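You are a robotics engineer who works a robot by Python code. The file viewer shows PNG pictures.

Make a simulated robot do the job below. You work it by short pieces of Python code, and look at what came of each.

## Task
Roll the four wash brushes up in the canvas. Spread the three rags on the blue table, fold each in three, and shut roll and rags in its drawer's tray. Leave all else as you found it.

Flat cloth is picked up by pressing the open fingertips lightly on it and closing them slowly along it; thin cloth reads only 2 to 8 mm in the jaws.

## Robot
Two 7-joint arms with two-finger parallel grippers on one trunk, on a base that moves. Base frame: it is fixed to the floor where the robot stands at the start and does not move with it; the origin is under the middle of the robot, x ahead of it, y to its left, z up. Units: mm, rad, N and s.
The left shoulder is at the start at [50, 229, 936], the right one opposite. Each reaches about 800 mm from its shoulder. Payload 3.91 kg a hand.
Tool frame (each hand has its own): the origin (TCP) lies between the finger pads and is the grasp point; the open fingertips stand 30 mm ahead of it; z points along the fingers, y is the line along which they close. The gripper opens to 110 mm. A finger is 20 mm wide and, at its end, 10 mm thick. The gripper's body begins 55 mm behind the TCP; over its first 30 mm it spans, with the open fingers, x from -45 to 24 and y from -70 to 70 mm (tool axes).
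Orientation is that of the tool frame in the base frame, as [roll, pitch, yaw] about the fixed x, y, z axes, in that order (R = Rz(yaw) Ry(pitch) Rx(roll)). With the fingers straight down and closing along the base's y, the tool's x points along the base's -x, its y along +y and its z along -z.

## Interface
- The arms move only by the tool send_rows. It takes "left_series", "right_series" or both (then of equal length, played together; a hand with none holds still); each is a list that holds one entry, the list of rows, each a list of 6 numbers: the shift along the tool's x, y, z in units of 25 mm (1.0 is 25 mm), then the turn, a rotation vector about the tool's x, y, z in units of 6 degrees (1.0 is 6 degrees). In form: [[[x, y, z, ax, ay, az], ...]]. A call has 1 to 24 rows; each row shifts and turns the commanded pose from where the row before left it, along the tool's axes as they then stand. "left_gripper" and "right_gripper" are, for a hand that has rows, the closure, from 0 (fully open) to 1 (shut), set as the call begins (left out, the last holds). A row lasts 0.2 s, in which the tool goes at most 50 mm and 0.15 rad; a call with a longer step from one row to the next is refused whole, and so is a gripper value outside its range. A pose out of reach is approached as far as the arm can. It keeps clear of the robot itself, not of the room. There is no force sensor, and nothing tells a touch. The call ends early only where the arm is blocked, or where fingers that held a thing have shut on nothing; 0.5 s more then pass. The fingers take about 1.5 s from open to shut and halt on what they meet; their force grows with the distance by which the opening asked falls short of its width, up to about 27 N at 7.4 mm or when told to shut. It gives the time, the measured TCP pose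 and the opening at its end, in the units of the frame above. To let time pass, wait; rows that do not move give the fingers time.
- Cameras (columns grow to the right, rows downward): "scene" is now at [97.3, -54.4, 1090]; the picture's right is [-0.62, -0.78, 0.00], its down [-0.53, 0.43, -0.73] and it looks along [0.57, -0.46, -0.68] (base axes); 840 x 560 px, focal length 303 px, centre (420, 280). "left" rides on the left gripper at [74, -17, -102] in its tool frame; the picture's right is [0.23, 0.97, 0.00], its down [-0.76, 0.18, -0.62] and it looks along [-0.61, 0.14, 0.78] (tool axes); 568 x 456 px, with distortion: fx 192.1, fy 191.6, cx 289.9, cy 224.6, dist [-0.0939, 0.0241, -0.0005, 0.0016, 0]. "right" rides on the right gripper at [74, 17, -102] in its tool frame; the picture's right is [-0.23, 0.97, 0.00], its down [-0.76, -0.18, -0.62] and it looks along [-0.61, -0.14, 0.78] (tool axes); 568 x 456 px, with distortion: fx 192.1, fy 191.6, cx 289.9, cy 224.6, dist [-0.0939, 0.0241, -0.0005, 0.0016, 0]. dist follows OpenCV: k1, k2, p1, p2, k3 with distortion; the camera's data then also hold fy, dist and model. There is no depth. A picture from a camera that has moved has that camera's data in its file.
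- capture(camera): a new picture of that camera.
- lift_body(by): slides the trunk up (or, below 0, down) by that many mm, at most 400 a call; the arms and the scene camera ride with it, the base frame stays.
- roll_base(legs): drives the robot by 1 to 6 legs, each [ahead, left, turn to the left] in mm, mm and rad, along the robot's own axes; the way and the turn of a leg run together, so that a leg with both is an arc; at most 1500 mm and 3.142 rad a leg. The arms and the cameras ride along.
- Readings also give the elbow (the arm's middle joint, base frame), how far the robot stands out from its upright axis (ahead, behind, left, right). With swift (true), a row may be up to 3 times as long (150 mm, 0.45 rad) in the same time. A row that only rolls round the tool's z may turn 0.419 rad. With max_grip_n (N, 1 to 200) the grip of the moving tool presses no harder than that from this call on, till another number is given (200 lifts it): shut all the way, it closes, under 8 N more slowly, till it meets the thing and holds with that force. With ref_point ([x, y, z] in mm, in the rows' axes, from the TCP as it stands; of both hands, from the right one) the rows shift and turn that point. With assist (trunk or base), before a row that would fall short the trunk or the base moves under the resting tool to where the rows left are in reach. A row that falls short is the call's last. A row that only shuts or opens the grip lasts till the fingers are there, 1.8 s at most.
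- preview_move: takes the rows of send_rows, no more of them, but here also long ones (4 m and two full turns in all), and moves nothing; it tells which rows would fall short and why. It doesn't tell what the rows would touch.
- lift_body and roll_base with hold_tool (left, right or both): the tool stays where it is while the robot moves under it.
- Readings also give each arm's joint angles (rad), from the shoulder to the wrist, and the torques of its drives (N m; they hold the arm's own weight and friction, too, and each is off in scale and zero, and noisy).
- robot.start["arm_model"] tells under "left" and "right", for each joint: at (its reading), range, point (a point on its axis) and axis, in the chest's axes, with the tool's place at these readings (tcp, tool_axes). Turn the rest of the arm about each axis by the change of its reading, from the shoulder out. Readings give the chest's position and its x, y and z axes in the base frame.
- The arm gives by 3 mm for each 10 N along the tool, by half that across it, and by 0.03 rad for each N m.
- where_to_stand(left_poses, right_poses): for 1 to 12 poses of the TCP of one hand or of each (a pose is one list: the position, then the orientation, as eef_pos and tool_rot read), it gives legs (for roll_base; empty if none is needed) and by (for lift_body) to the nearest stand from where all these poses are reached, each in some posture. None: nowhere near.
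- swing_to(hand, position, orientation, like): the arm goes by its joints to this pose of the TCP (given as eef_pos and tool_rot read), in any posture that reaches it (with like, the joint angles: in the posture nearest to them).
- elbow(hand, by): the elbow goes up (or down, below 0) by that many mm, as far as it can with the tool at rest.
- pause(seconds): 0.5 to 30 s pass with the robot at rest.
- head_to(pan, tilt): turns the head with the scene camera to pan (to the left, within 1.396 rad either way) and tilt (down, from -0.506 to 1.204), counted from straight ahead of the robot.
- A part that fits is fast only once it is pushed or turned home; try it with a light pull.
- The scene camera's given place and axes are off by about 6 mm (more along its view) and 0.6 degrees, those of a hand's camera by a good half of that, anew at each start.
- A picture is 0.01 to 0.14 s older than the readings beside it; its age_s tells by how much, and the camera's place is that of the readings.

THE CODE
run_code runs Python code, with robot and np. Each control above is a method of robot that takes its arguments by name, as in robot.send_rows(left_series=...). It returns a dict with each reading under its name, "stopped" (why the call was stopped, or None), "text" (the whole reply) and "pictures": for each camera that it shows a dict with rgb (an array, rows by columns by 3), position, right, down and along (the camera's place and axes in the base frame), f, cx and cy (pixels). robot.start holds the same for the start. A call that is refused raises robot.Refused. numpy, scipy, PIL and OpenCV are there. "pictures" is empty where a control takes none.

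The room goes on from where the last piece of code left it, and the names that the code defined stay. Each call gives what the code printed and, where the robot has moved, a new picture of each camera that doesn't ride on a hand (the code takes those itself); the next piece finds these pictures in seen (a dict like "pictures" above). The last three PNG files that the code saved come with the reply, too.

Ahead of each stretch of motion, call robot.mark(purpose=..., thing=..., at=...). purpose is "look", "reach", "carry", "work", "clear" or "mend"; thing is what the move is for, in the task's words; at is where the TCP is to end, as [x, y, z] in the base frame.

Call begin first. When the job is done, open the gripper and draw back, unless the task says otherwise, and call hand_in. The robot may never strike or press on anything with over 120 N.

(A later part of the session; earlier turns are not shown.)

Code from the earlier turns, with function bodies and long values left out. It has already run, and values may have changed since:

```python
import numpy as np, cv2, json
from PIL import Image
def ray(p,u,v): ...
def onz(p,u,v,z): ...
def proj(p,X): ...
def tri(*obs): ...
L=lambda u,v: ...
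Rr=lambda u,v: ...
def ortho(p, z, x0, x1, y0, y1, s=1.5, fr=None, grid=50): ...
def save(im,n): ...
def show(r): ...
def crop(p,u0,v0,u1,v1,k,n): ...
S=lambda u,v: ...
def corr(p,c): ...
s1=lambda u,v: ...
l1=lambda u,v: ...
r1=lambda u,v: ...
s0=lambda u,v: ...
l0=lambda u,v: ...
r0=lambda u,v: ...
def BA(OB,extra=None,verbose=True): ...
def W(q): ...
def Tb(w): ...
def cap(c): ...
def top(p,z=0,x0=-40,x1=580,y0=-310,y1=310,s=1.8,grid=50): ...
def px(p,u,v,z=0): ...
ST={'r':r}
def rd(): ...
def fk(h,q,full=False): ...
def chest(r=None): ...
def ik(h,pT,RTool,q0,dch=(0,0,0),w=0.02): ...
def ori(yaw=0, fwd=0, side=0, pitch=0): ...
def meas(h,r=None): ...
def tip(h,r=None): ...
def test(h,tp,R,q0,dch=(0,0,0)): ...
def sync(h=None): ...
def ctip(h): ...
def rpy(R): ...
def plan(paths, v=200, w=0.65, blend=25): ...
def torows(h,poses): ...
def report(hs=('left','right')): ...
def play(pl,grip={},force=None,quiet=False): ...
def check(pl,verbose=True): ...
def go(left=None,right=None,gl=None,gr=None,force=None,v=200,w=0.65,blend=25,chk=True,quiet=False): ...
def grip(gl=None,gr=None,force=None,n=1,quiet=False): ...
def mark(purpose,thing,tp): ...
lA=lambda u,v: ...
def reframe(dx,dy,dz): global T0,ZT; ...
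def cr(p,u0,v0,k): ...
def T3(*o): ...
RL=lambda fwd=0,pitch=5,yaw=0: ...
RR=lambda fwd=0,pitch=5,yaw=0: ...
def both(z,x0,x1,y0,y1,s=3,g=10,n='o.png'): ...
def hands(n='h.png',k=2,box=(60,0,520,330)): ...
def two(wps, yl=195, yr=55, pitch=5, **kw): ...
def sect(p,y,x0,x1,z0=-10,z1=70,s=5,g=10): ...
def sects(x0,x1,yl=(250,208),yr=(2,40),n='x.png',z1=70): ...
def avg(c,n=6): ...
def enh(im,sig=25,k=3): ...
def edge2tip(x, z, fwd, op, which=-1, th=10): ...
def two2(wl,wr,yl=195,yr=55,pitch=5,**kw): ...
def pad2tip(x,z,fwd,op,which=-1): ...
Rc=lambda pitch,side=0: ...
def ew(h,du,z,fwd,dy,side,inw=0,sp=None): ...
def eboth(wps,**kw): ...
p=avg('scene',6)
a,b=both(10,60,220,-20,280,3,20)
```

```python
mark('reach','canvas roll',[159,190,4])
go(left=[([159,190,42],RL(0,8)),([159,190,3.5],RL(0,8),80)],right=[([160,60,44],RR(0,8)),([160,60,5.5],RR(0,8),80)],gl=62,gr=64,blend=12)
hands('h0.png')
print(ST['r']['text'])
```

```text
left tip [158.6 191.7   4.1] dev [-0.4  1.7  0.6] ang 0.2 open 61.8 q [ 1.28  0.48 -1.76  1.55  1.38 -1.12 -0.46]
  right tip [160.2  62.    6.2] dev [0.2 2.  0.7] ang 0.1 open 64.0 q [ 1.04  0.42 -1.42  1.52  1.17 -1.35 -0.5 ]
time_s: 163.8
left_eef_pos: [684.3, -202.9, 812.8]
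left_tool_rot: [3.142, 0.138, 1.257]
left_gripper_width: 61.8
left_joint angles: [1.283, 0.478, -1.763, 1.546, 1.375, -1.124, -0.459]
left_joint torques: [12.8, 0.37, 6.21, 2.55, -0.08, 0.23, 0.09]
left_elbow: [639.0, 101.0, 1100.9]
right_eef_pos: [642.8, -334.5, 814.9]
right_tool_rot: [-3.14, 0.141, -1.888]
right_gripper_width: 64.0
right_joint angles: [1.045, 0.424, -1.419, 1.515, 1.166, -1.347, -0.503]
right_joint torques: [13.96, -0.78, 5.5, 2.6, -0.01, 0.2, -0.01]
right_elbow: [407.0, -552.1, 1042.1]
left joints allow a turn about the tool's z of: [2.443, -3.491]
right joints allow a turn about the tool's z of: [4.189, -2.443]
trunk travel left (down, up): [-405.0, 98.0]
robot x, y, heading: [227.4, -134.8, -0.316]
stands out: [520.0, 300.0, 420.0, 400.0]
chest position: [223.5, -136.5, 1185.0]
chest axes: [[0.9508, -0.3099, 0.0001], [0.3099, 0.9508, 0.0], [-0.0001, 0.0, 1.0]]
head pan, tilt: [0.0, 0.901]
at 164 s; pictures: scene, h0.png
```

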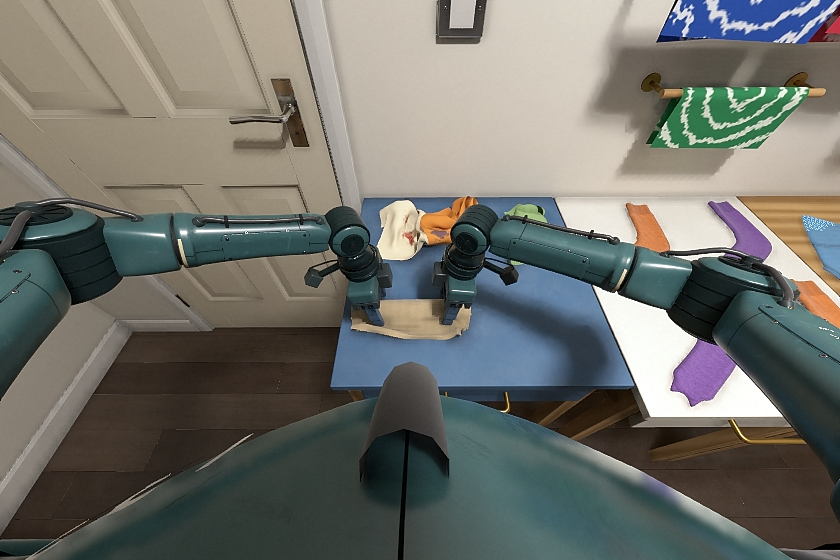

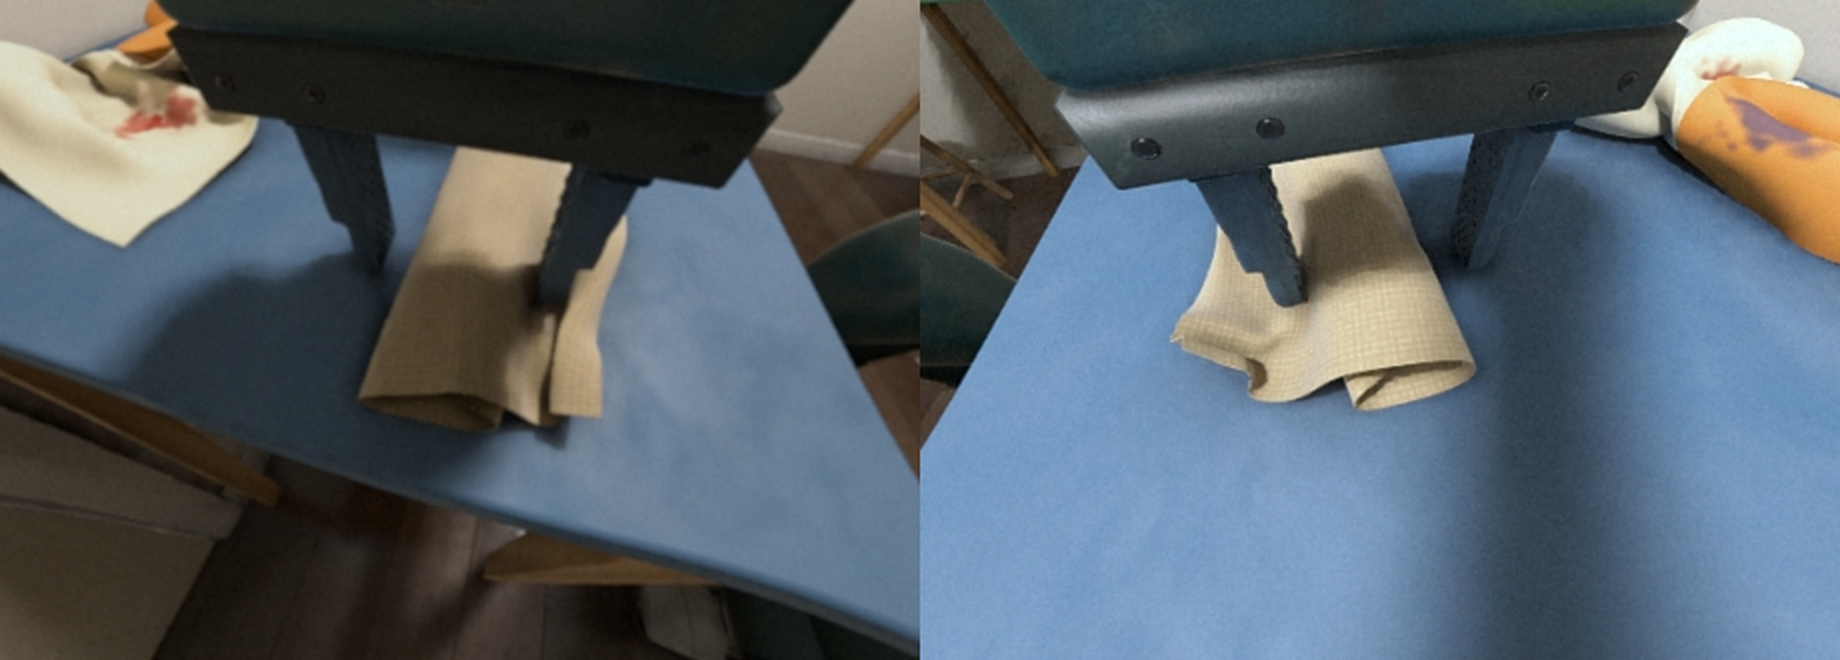

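```python
a=avg('left',5);b=avg('right',5)
im=np.hstack([a['rgb'][90:240,190:370][::-1,::-1],b['rgb'][90:240,220:400][::-1,::-1]])
Image.fromarray(enh(im,k=1.5)).resize((im.shape[1]*5,im.shape[0]*5),Image.LANCZOS).save('h0.png')
p=avg('scene',5);crop(p,335,280,485,350,8,'c.png')
```

```text
at 164 s; pictures: h0.png, c.png
```

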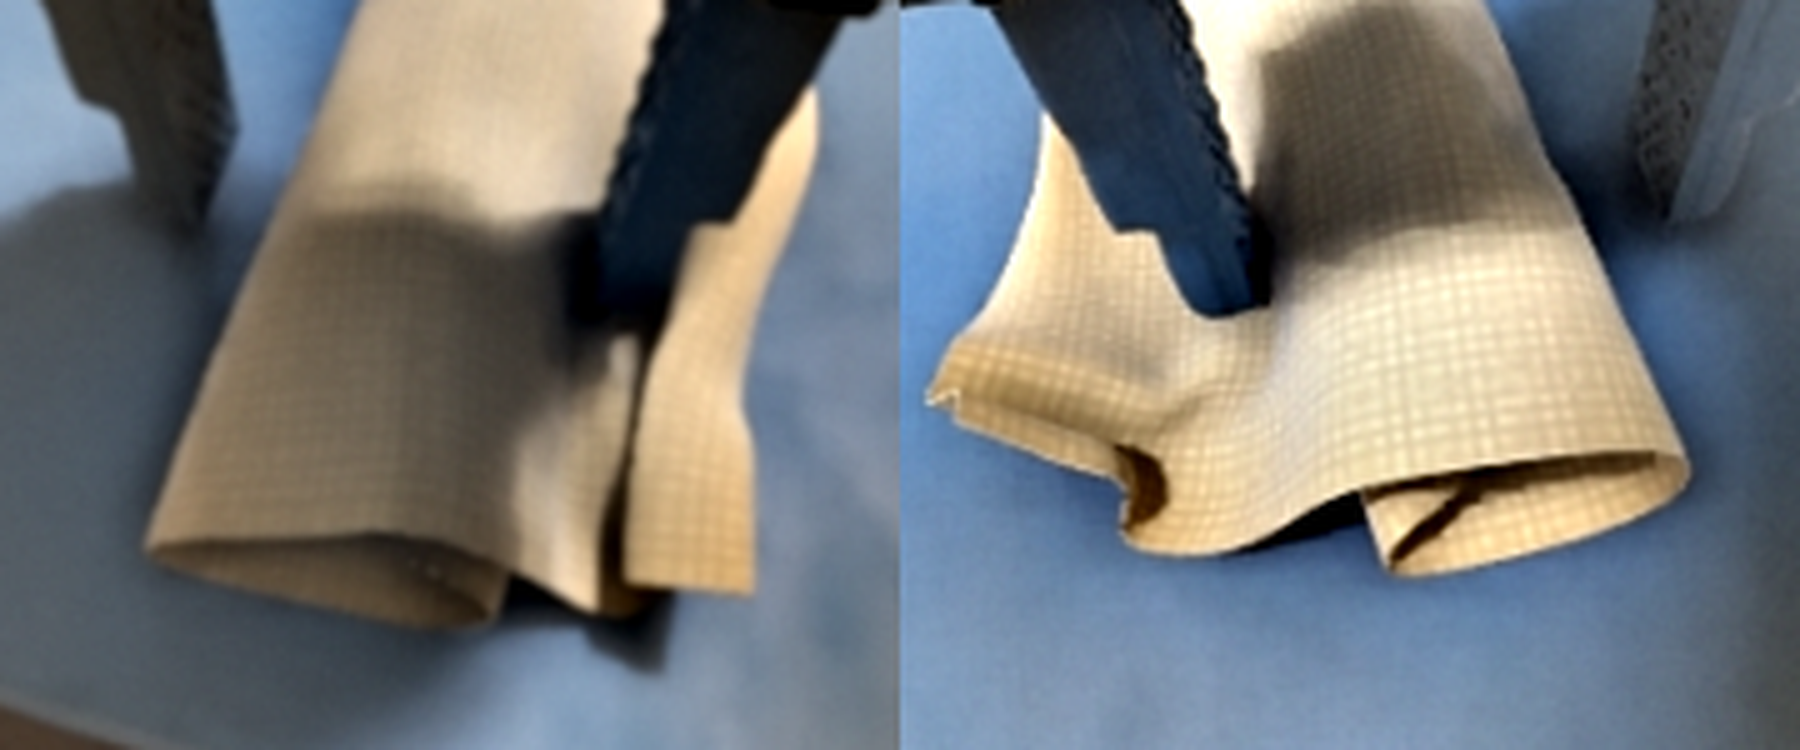

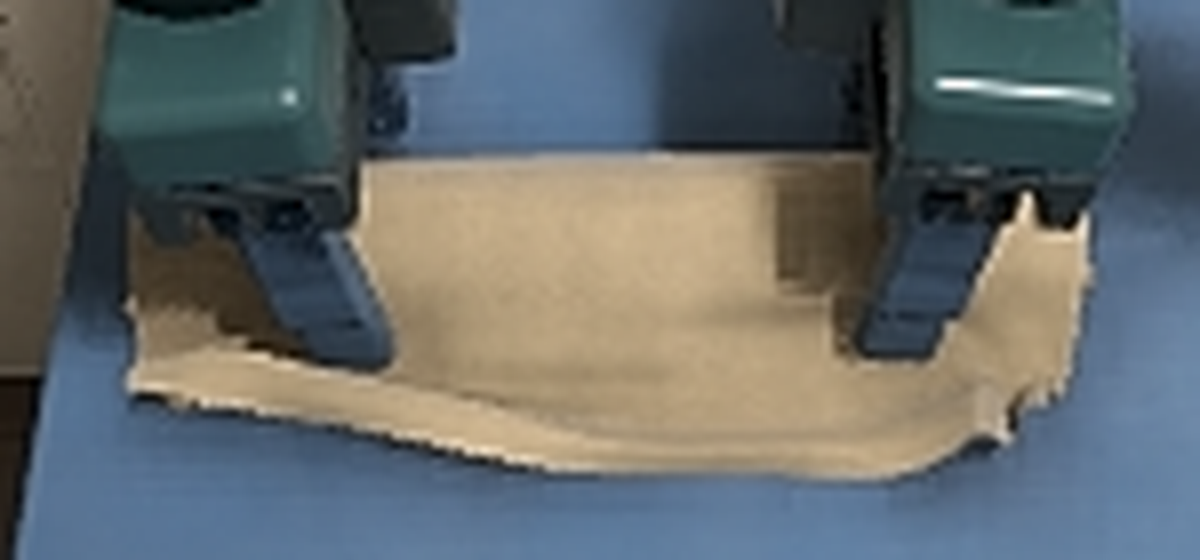

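```python
mark('work','canvas roll',[150,190,62])
grip(gl=0,gr=0,force=10)
hands('h0.png')
go(left=[([152,190,60],RL(0,8))],right=[([152,60,62],RR(0,8))],v=90)
hands('h1.png')
p=avg('scene',4);crop(p,325,270,495,370,7,'c.png')
```

```text
left tip [158.9 192.    4.5] dev [-0.1  2.   1. ] ang 0.1 open 28.9 q [ 1.3   0.48 -1.78  1.54  1.39 -1.11 -0.46]
  right tip [159.2  60.6   7.4] dev [-0.8  0.6  1.9] ang 0.2 open 32.6 q [ 1.04  0.43 -1.42  1.52  1.17 -1.35 -0.5 ]
  left tip [151.3 191.3  61.1] dev [-0.7  1.3  1.1] ang 0.5 open 27.0 q [ 1.38  0.53 -1.73  1.68  1.43 -1.21 -0.4 ]
  right tip [151.9  61.2  63.2] dev [-0.1  1.2  1.2] ang 0.4 open 20.4 q [ 1.12  0.46 -1.37  1.65  1.22 -1.47 -0.43]
at 173 s; pictures: scene, h0.png, h1.png, c.png
```

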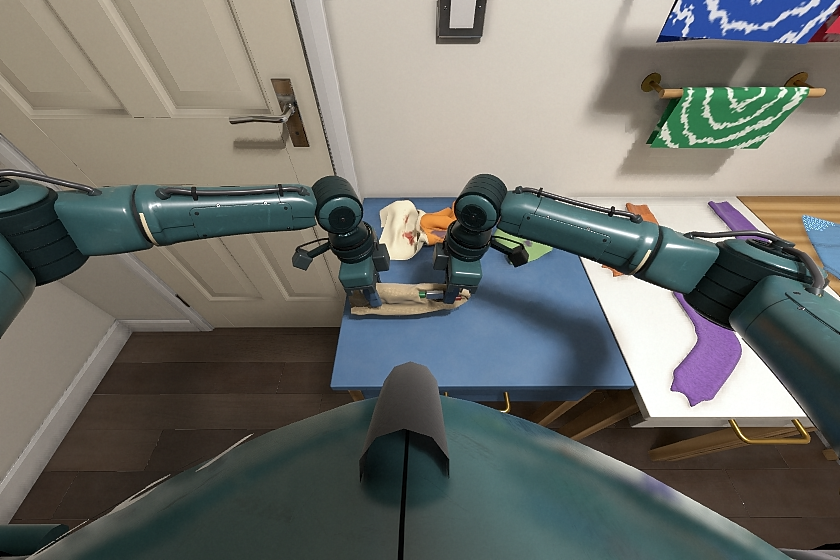

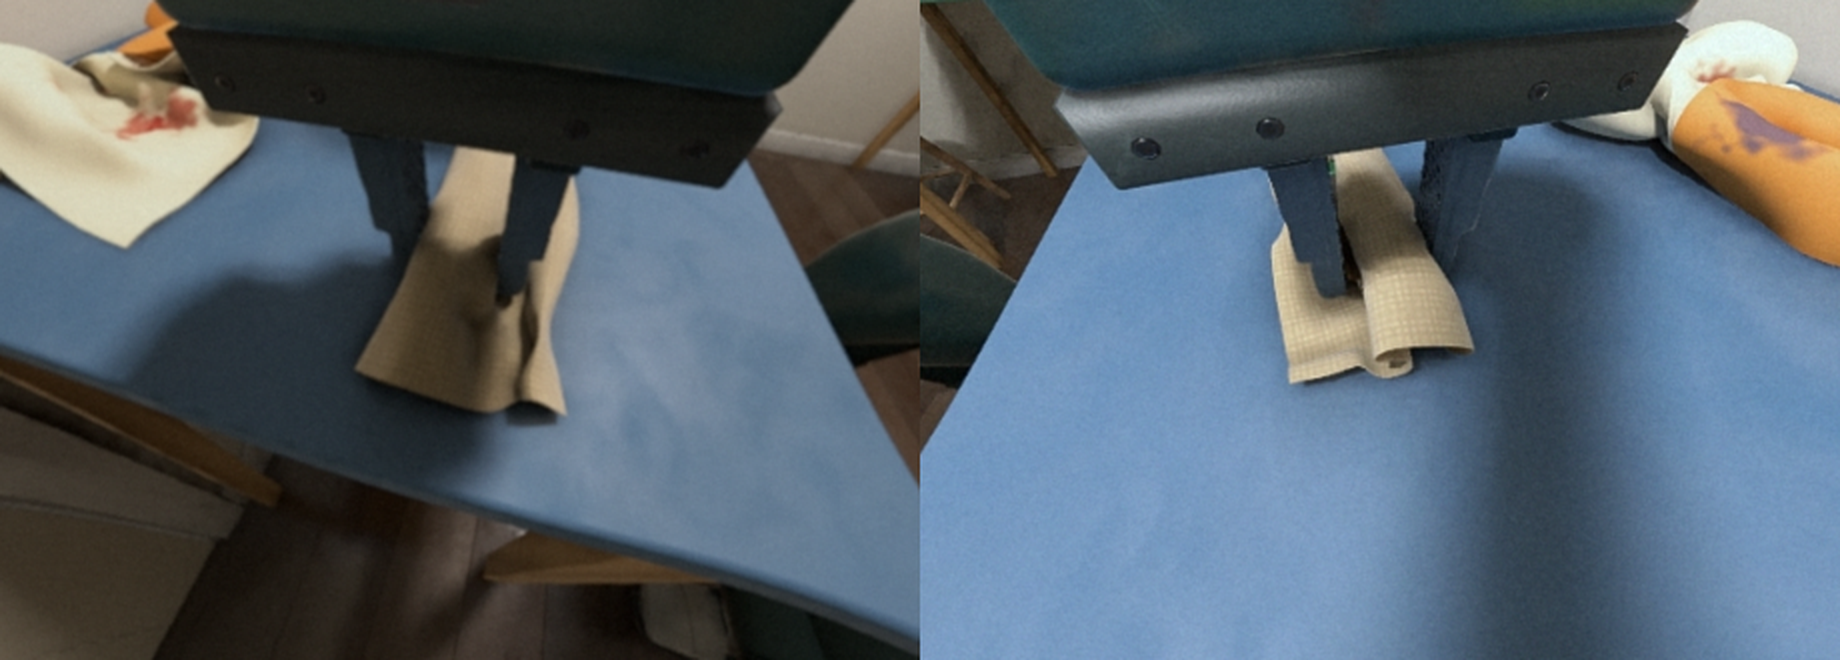

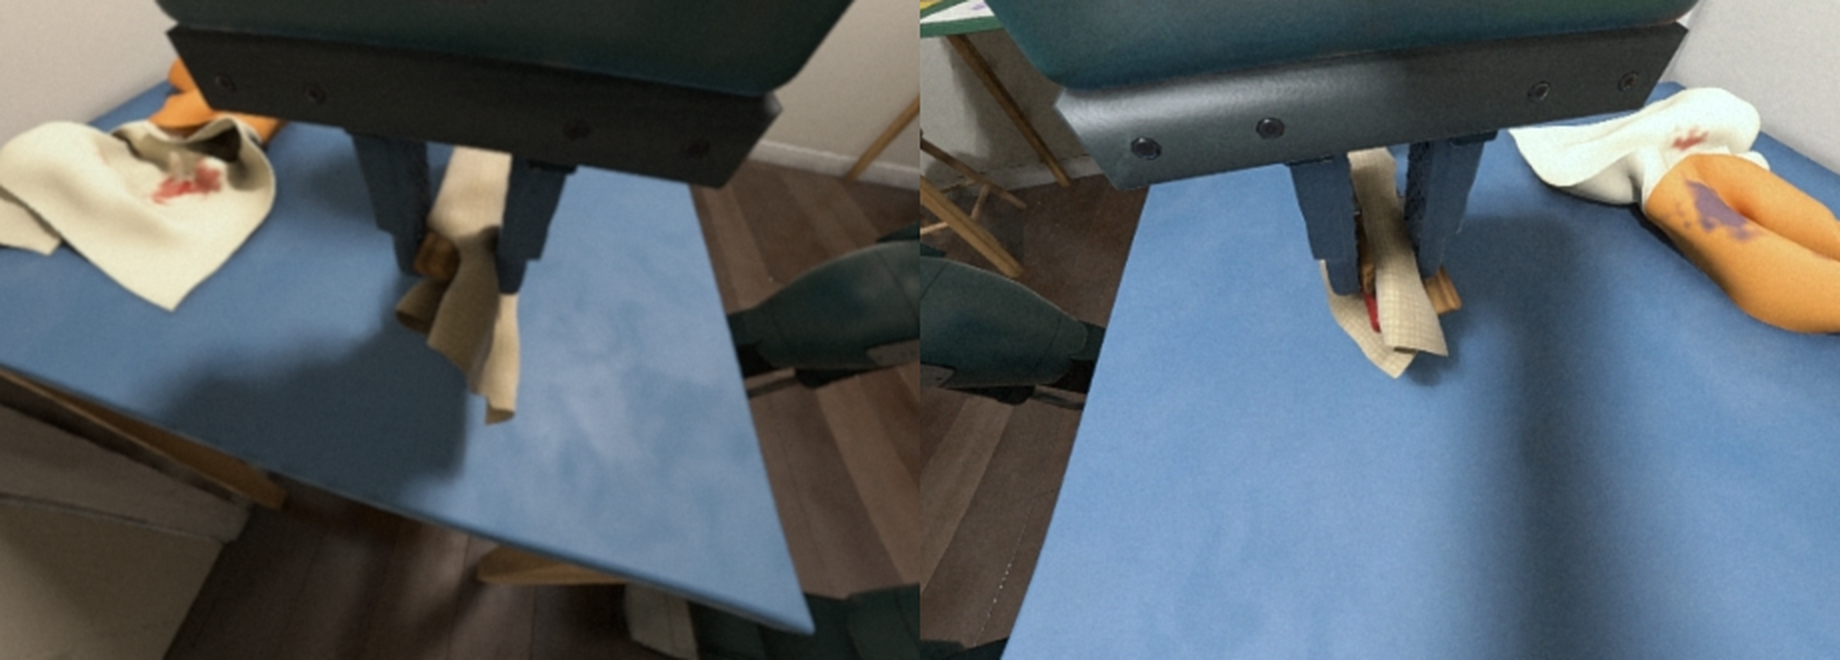

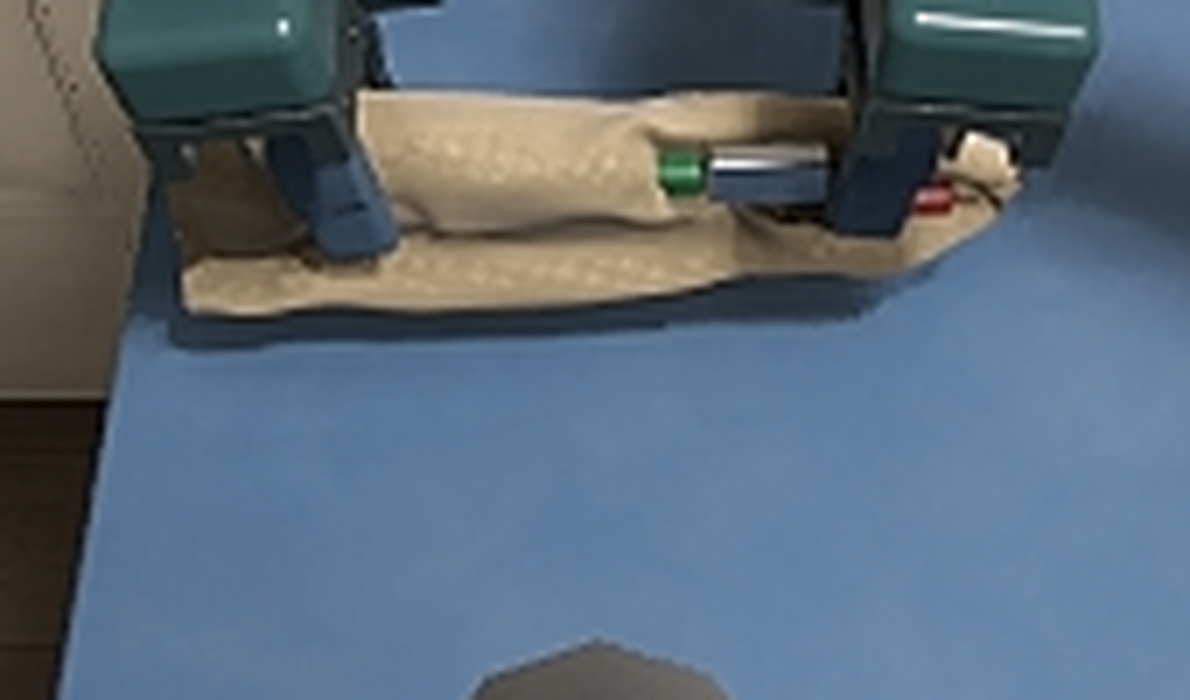

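```python
a=avg('left',6);b=avg('right',6)
im=np.hstack([a['rgb'][100:260,220:380][::-1,::-1],b['rgb'][110:270,210:370][::-1,::-1]])
Image.fromarray(enh(im,k=1.5)).resize((im.shape[1]*6,im.shape[0]*6),Image.LANCZOS).save('h0.png')
p=avg('scene',8);crop(p,345,275,480,325,12,'c.png')
print(ST['r']['time_s'])
```

```text
170.1
at 182 s; pictures: h0.png, c.png
```

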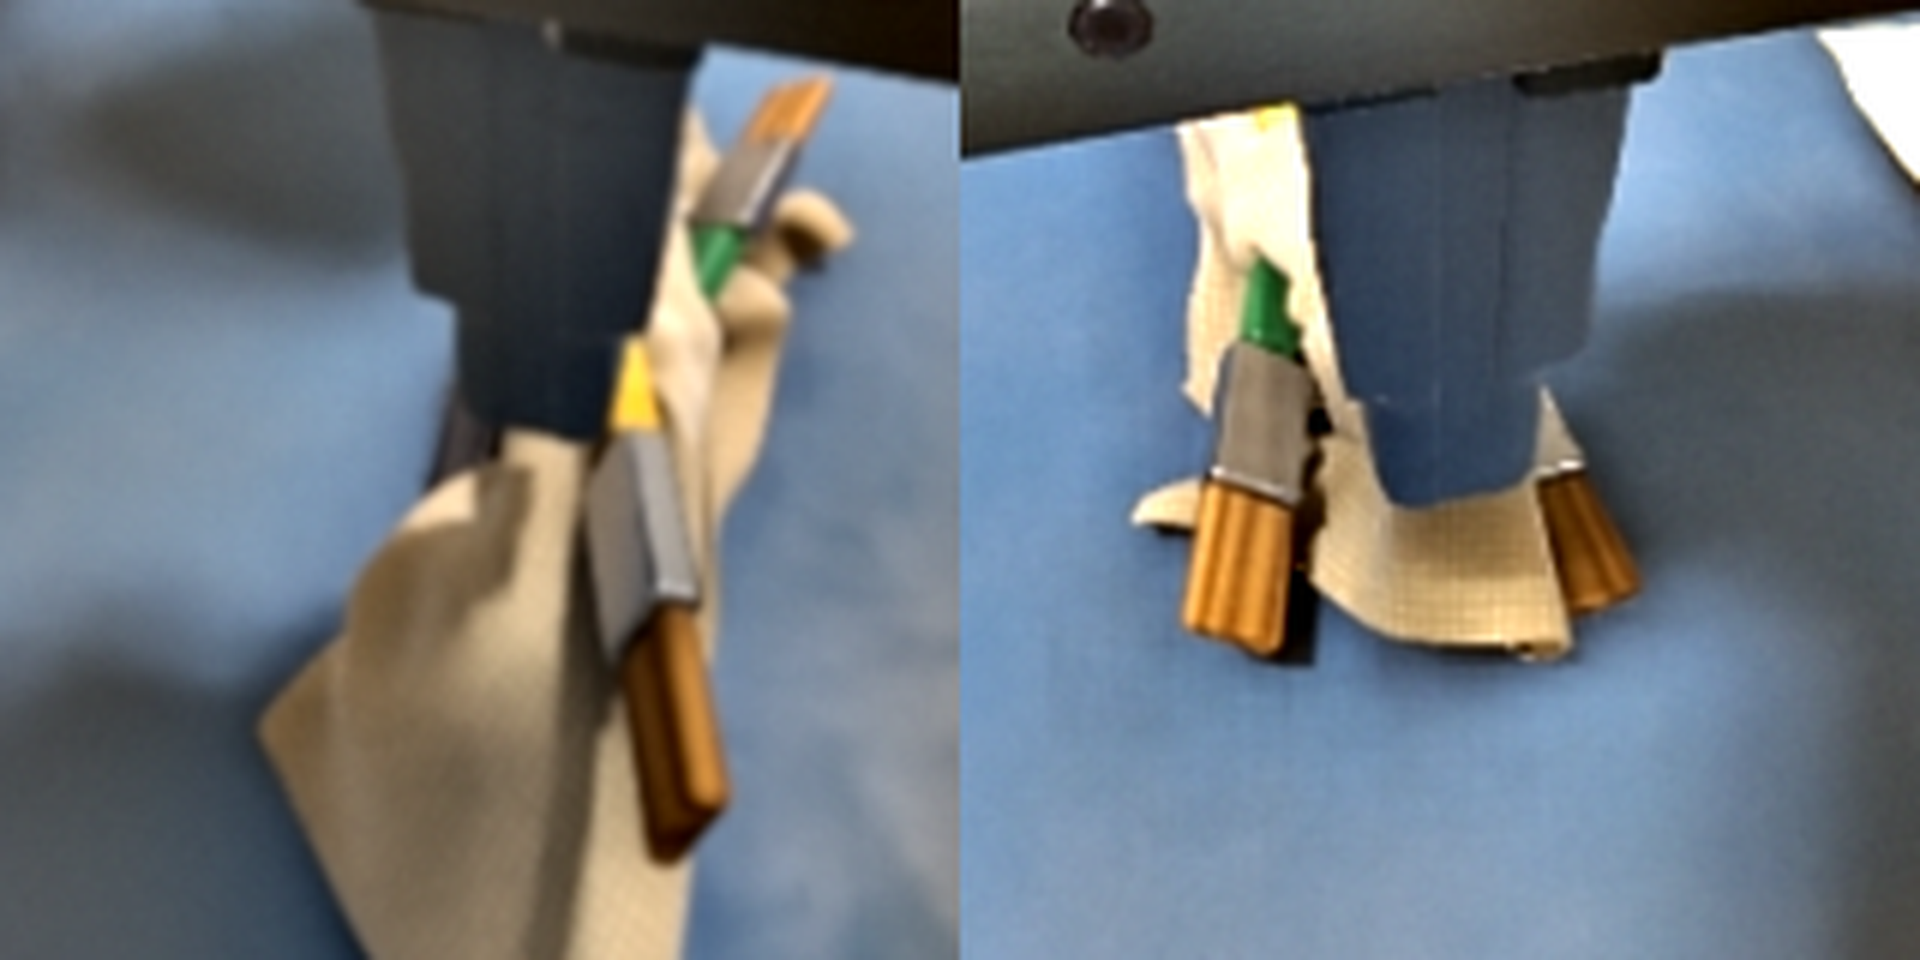

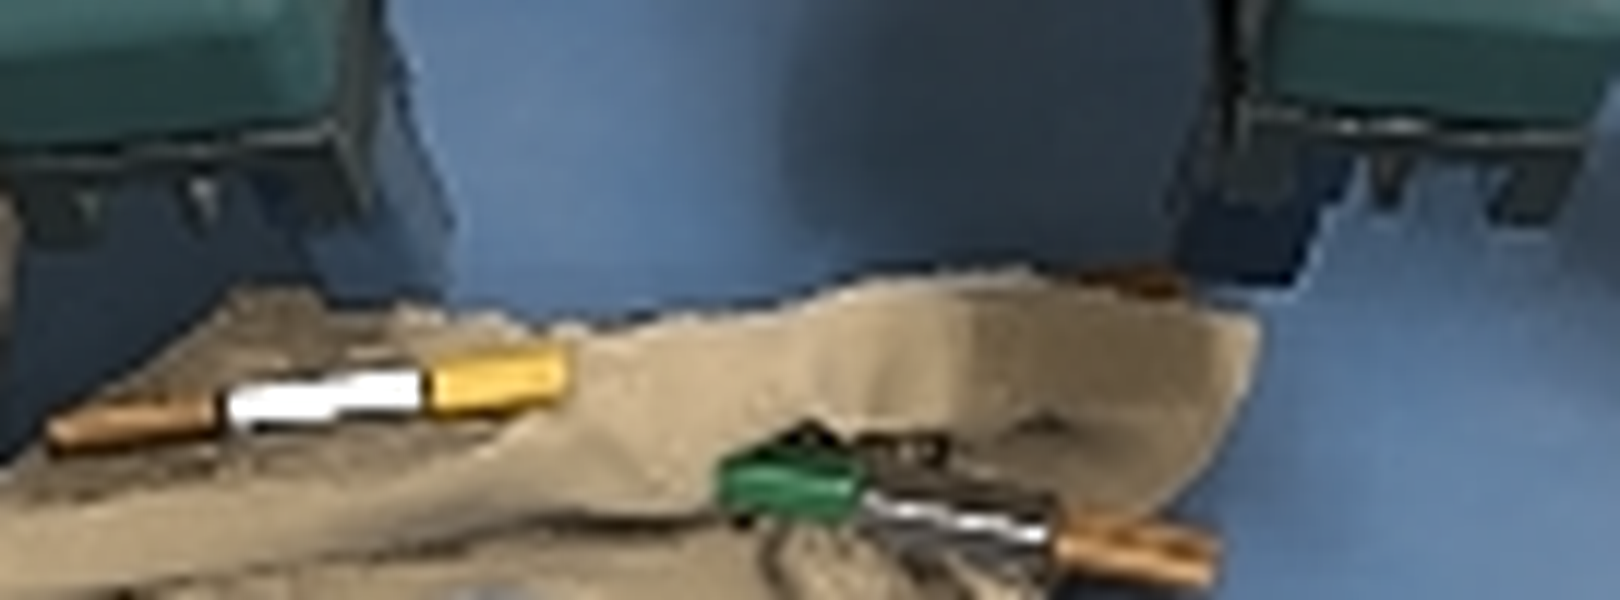

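```python
p=cap('scene');crop(p,320,260,500,380,9,'c.png')
hands('h0.png')
save(top(p,8,40,240,-30,290,4.5,20),'t.png')
```

```text
at 186 s; pictures: c.png, h0.png, t.png
```

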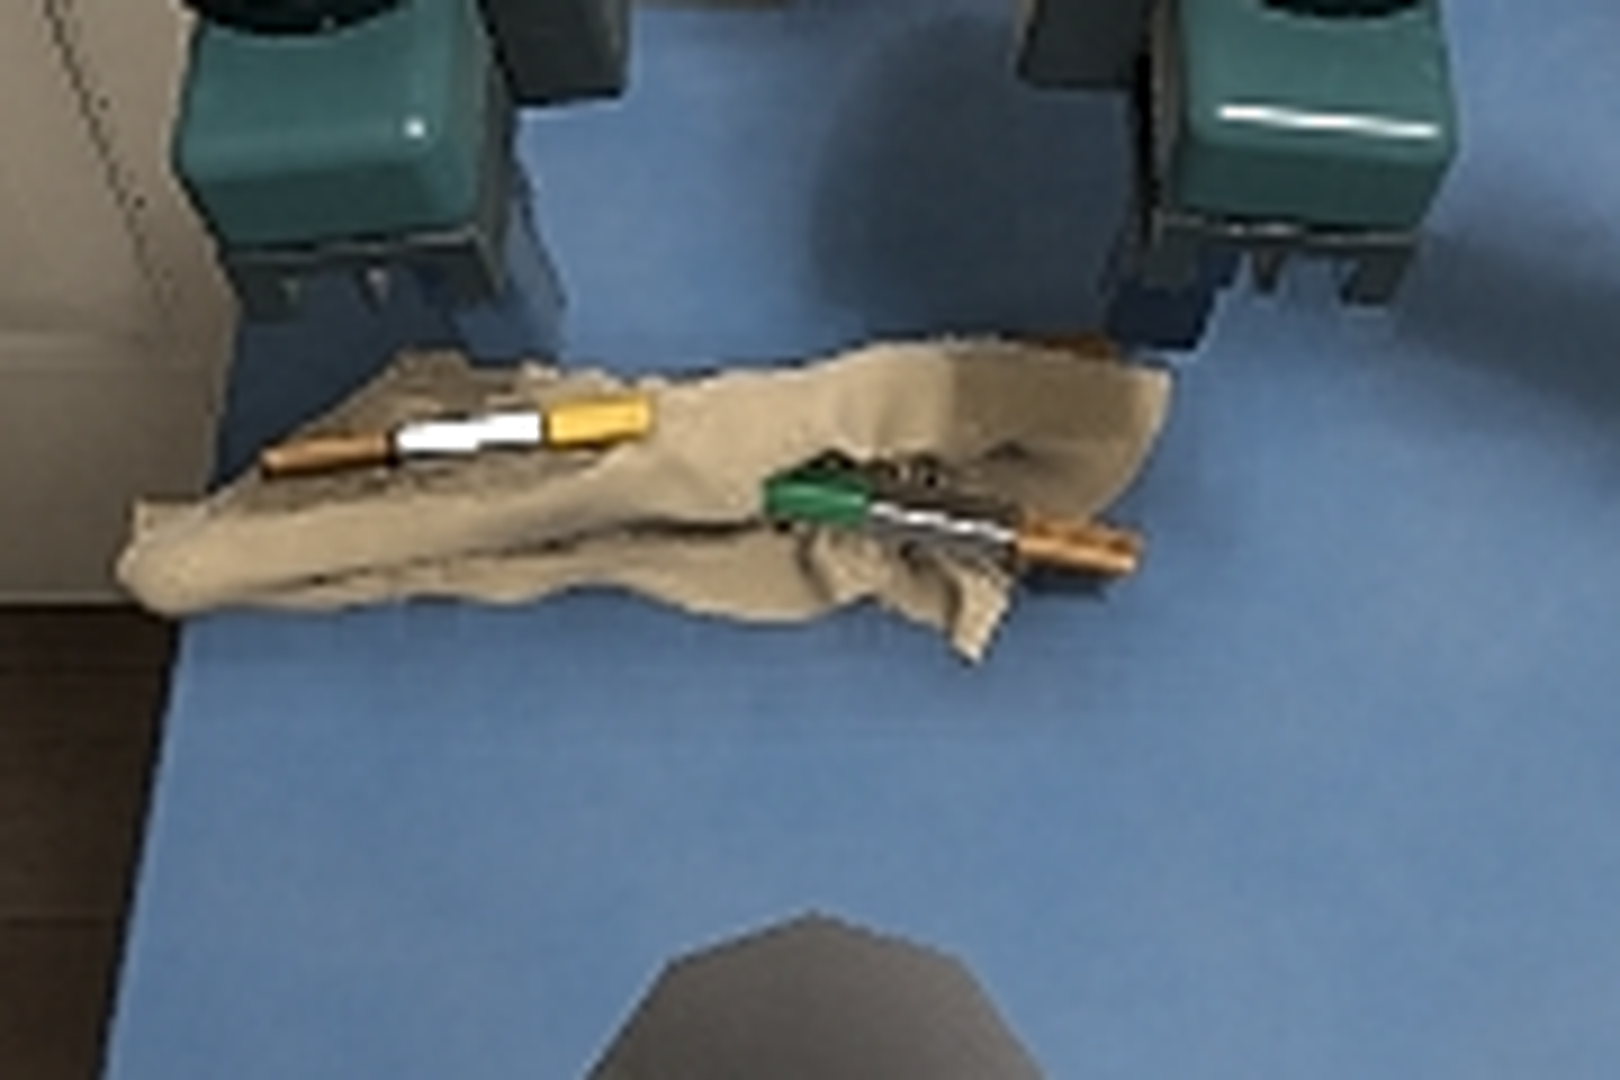

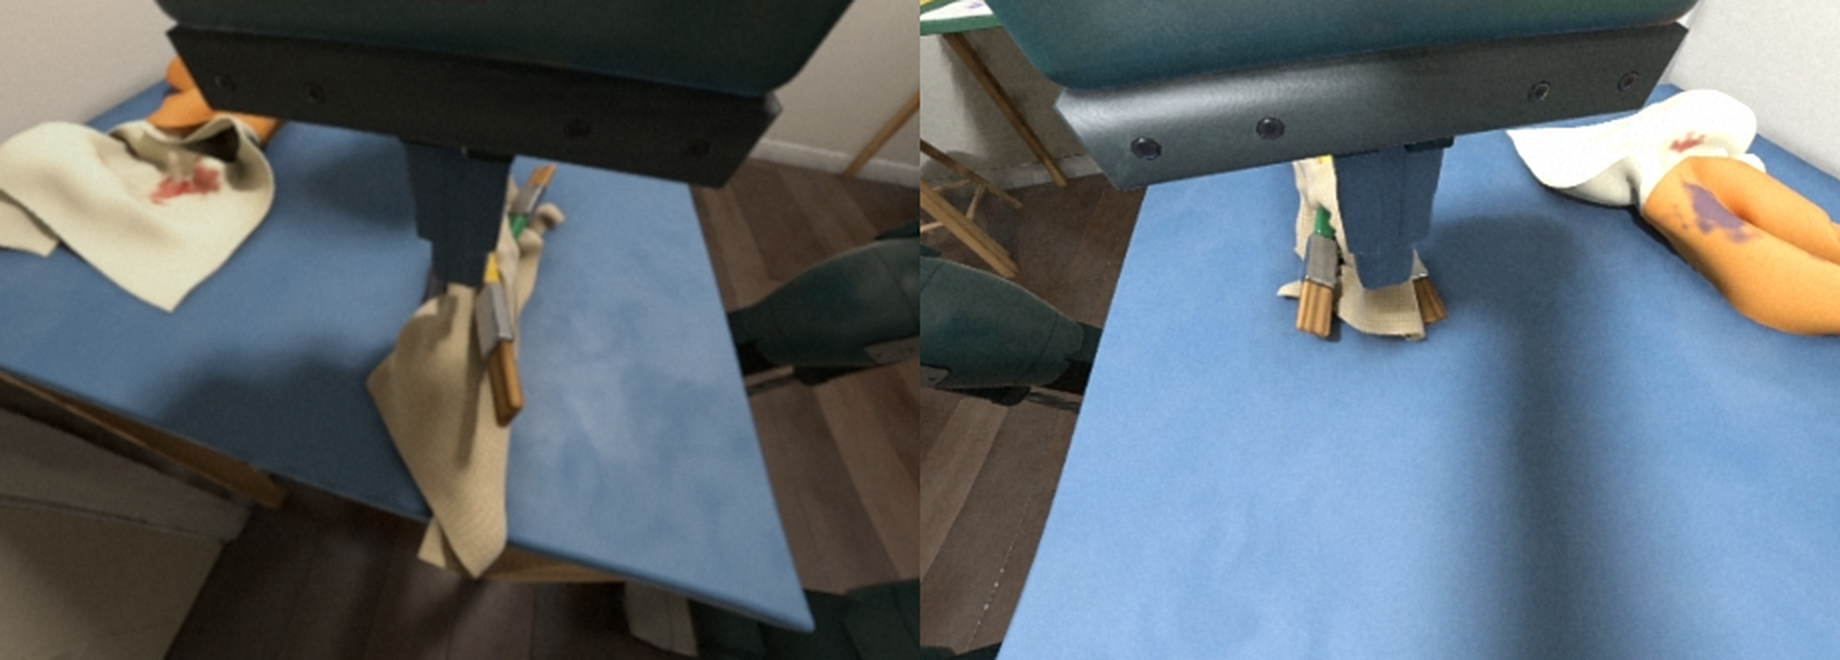

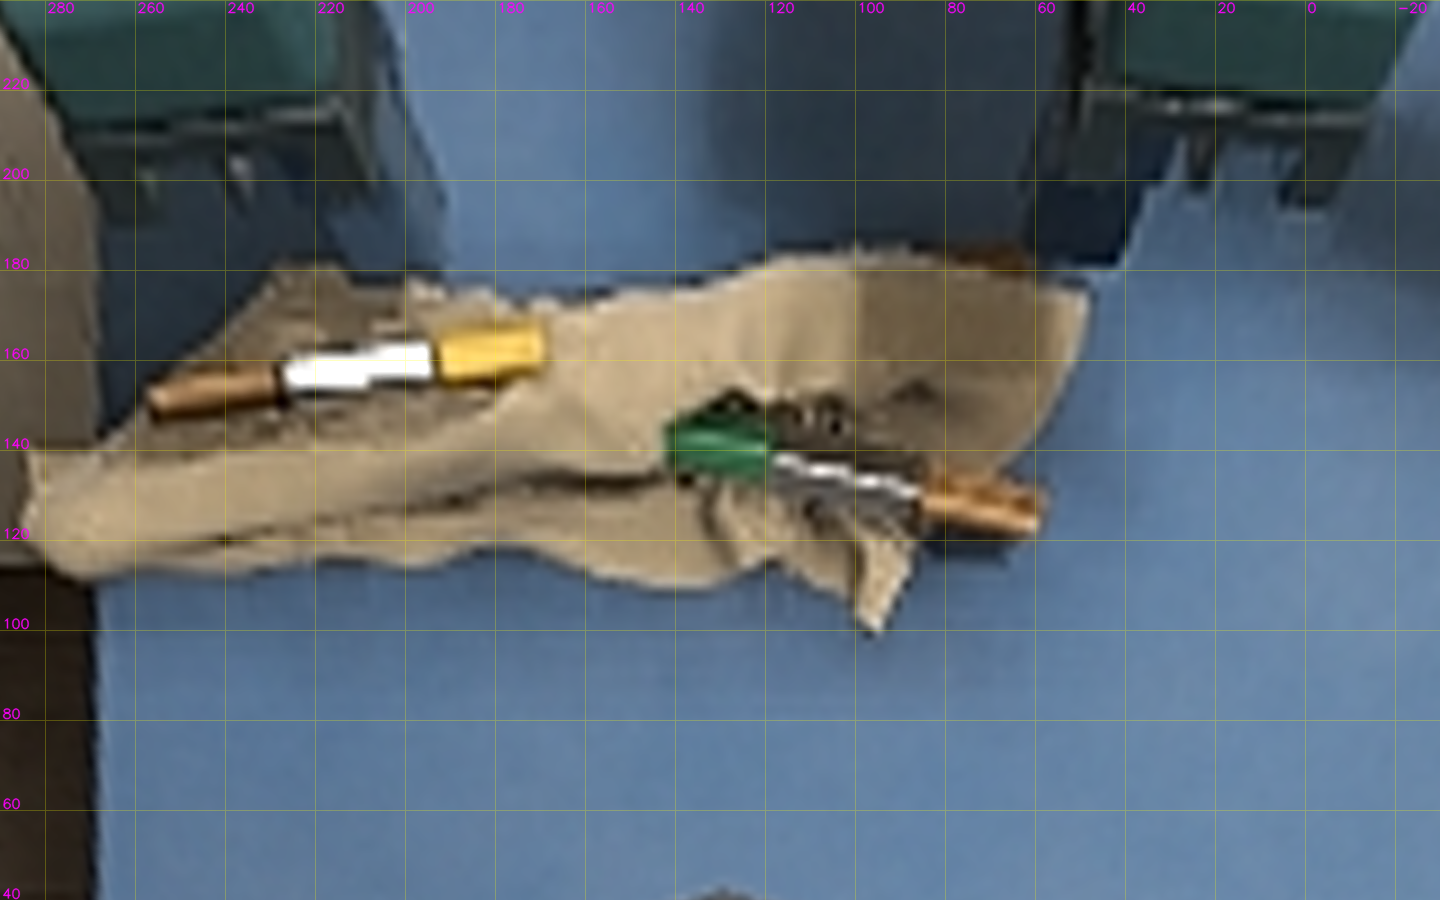

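```python
p=avg('scene',3);a=avg('left',3);b=avg('right',3)
crop(p,330,285,460,340,13,'c.png')
crop(a,230,30,380,260,6,'a.png');crop(b,240,140,350,260,9,'b.png')
```

```text
at 192 s; pictures: c.png, a.png, b.png
```

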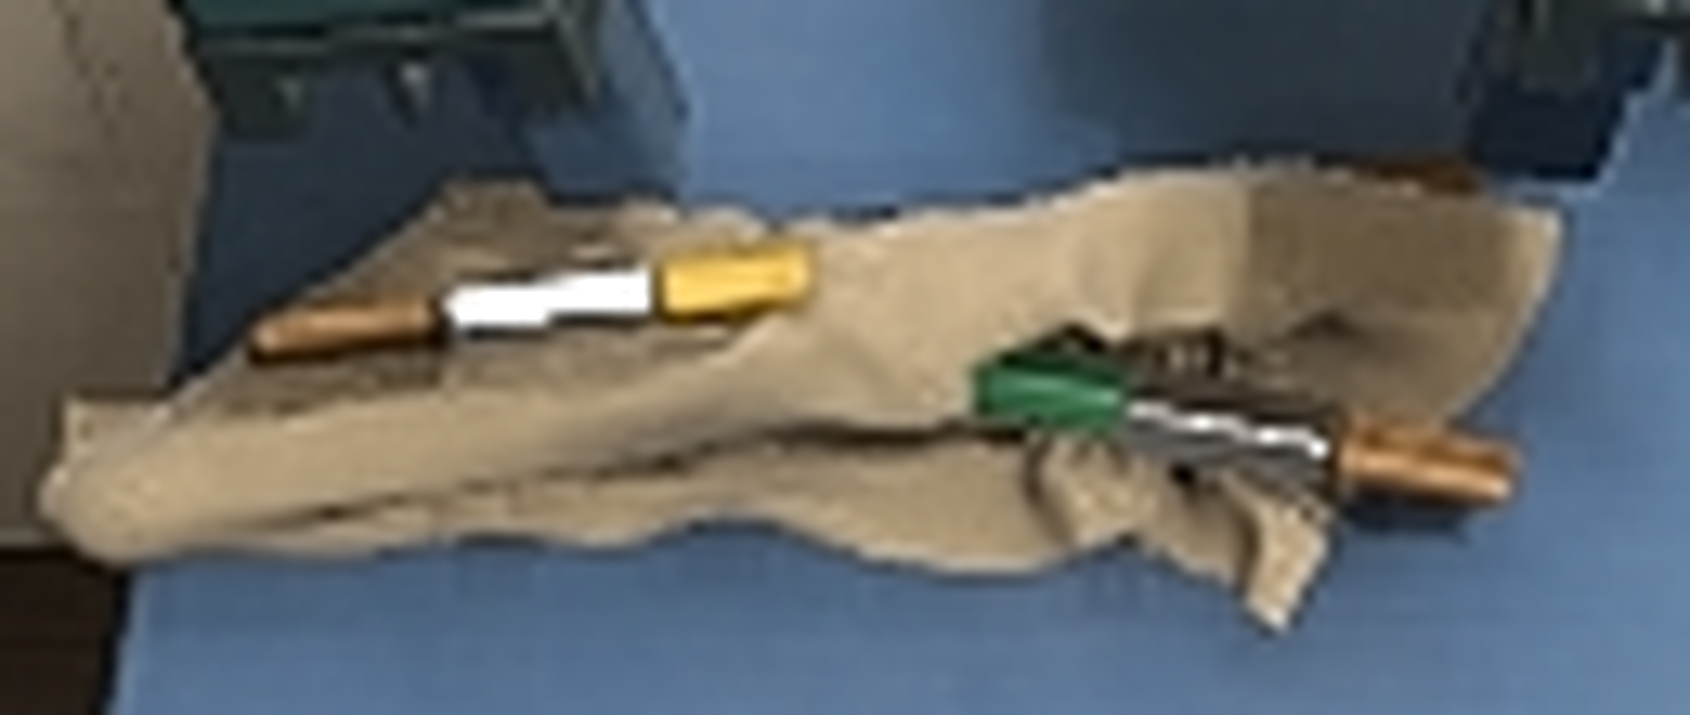

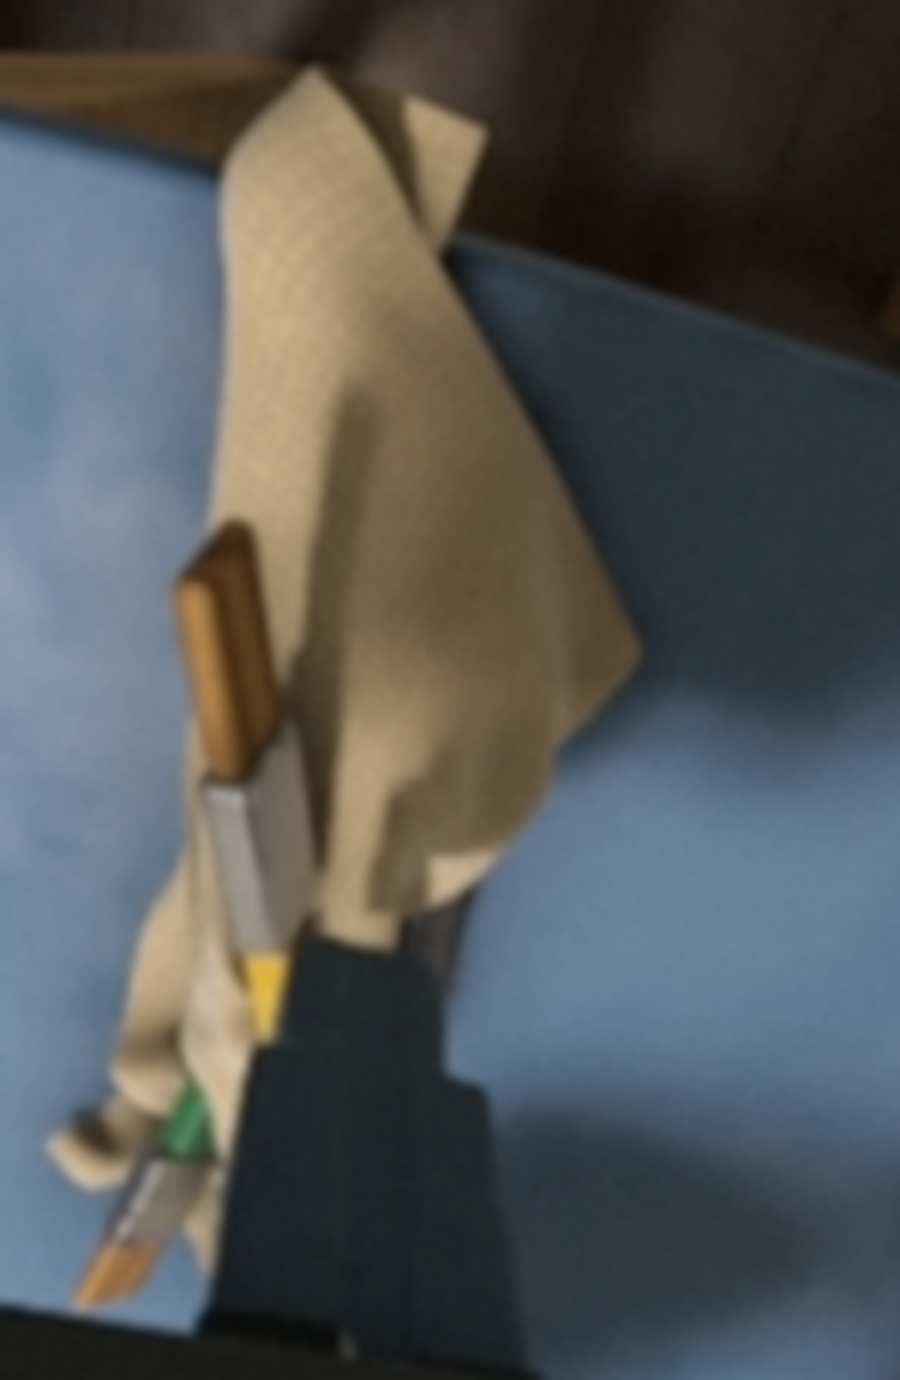

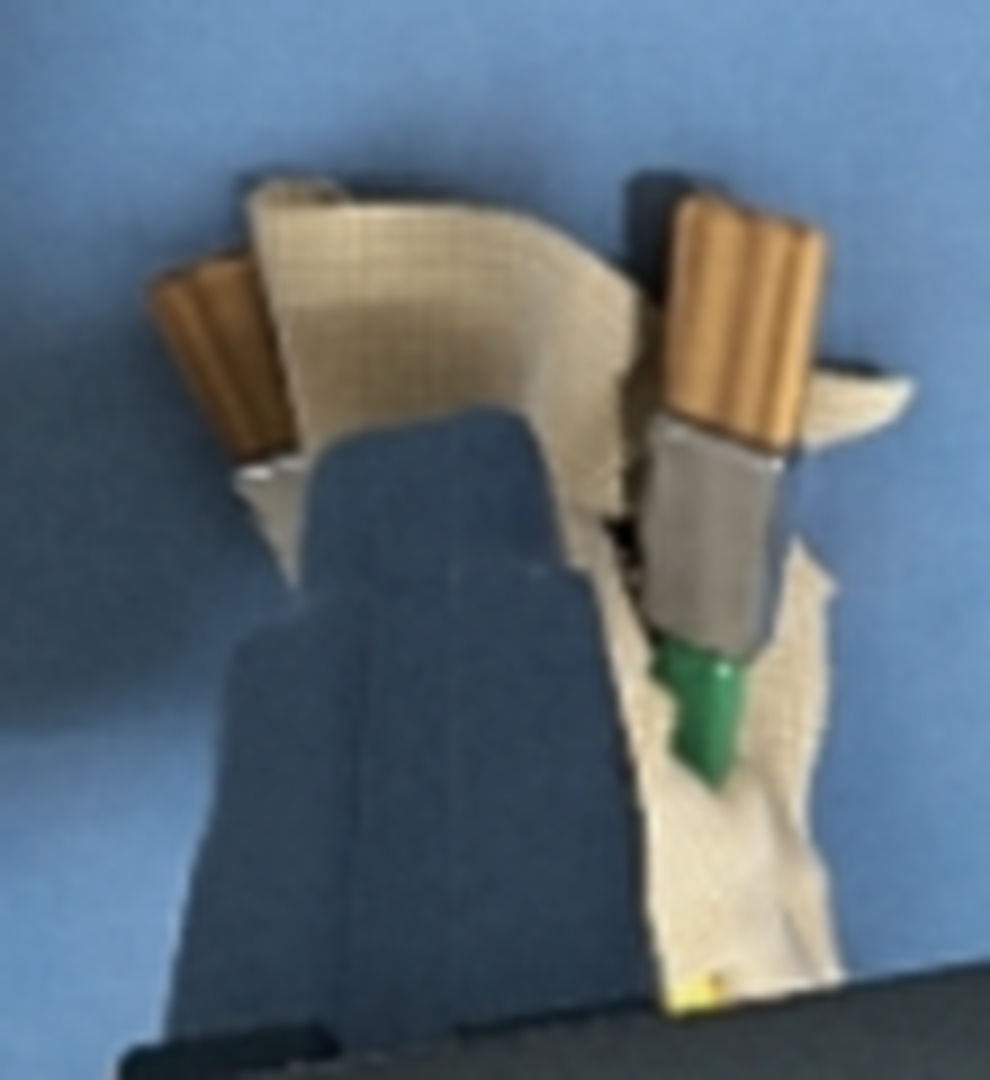

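```python
S=cr(p,330,285,13);L=cr(a,230,30,6);Rr=cr(b,240,140,9)
print('yellow bristle tip top',T3(S(255,335),L(185,580)))
print('yellow ferrule outer end top',T3(S(447,305),L(222,783)))
print('yellow ferrule inner end top',T3(S(652,285),L(258,952)))
print('green bristle tip top',T3(S(1517,465),Rr(818,232),L(80,1303)))
print('green ferrule outer top',T3(S(1335,445),Rr(785,462),L(112,1240)))
print('green ferrule inner top',T3(S(1130,405),Rr(755,655),L(152,1160)))
print('green entry',T3(S(975,390),Rr(718,790),L(192,1080)))
for z in (4,8,14): print(z,'third tip',px(*Rr(155,290),z).round(),px(*Rr(245,255),z).round(),'ferrule',px(*Rr(235,478),z).round(),px(*Rr(295,590),z).round(),' S',px(*S(1480,178),z).round(),px(*S(1350,165),z).round())
for z in (4,10,16): print(z,'fourth',px(*L(440,905),z).round(),px(*L(425,990),z).round(),px(*L(470,915),z).round())
print('cloth left corner',T3(S(45,490),L(318,68)),'second',T3(S(65,402),L(488,130)))
print('cloth right corner',T3(S(1275,630),Rr(912,385),L(50,1140)),'right far',T3(S(1560,212),Rr(250,195)))
print('left far fold',T3(S(450,182),L(548,790)))
```

```text
yellow bristle tip top (array([121. , 242.1,  57.7]), [0.6, 0.6])
yellow ferrule outer end top (array([128.6, 216.5,  52.9]), [0.0, 0.0])
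yellow ferrule inner end top (array([137.1, 187.8,  45.9]), [0.6, 0.6])
green bristle tip top (array([114.7,  62.3,  26.4]), [3.2, 1.7, 2.5])
green ferrule outer top (array([120. ,  89.2,  27. ]), [2.6, 2.0, 1.7])
green ferrule inner top (array([126.3, 118.6,  27.9]), [1.3, 0.9, 1.0])
green entry (array([131.8, 142. ,  27.1]), [2.2, 2.7, 0.8])
4 third tip [188.  66.   4.] [176.  64.   4.] ferrule [188.  95.   4.] [186. 115.   4.]  S [184.  60.   4.] [187.  81.   4.]
8 third tip [187.  64.   8.] [175.  62.   8.] ferrule [186.  92.   8.] [184. 112.   8.]  S [181.  61.   8.] [184.  82.   8.]
14 third tip [185.  61.  14.] [174.  59.  14.] ferrule [185.  88.  14.] [183. 107.  14.]  S [177.  61.  14.] [180.  82.  14.]
4 fourth [169. 175.   4.] [172. 156.   4.] [175. 175.   4.]
10 fourth [168. 179.  10.] [171. 160.  10.] [174. 179.  10.]
16 fourth [167. 183.  16.] [169. 165.  16.] [173. 182.  16.]
cloth left corner (array([123.8, 284.6,   8.3]), [0.2, 0.2]) second (array([144. , 284.8,   2.4]), [1.3, 1.3])
cloth right corner (array([101.4,  97.3,   6.9]), [2.2, 1.8, 0.8]) right far (array([169.5,  49.7,  17.4]), [1.2, 1.2])
left far fold (array([168. , 220.5,  35.2]), [5.2, 5.2])
at 192 s; pictures: none, as the robot has not moved
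```

```python
mark('mend','canvas roll',[130,260,1])
Rg=RR(0,8,-12)
go(left=[([150,205,78],RL(0,8)),([131,262,72],RL(0,8)),([131,260,1],RL(0,8),100)],
   right=[([145,65,66],RR(0,8,-4)),([120,78,52],Rg),([120,78,16],Rg,100)],gl=52,gr=32,force=20,blend=15)
hands('h0.png')
p=cap('scene');crop(p,320,270,480,350,10,'c.png')
```

```text
left tip [130.1 261.5   2.2] dev [-0.9  1.5  1.2] ang 0.2 open 52.2 q [ 1.29  0.7  -1.8   1.73  1.34 -1.08 -0.5 ]
  right tip [120.   80.1  17.2] dev [-0.   2.1  1.2] ang 0.2 open 31.8 q [ 1.02  0.44 -1.43  1.69  1.09 -1.4  -0.13]
at 196 s; pictures: scene, h0.png, c.png
```

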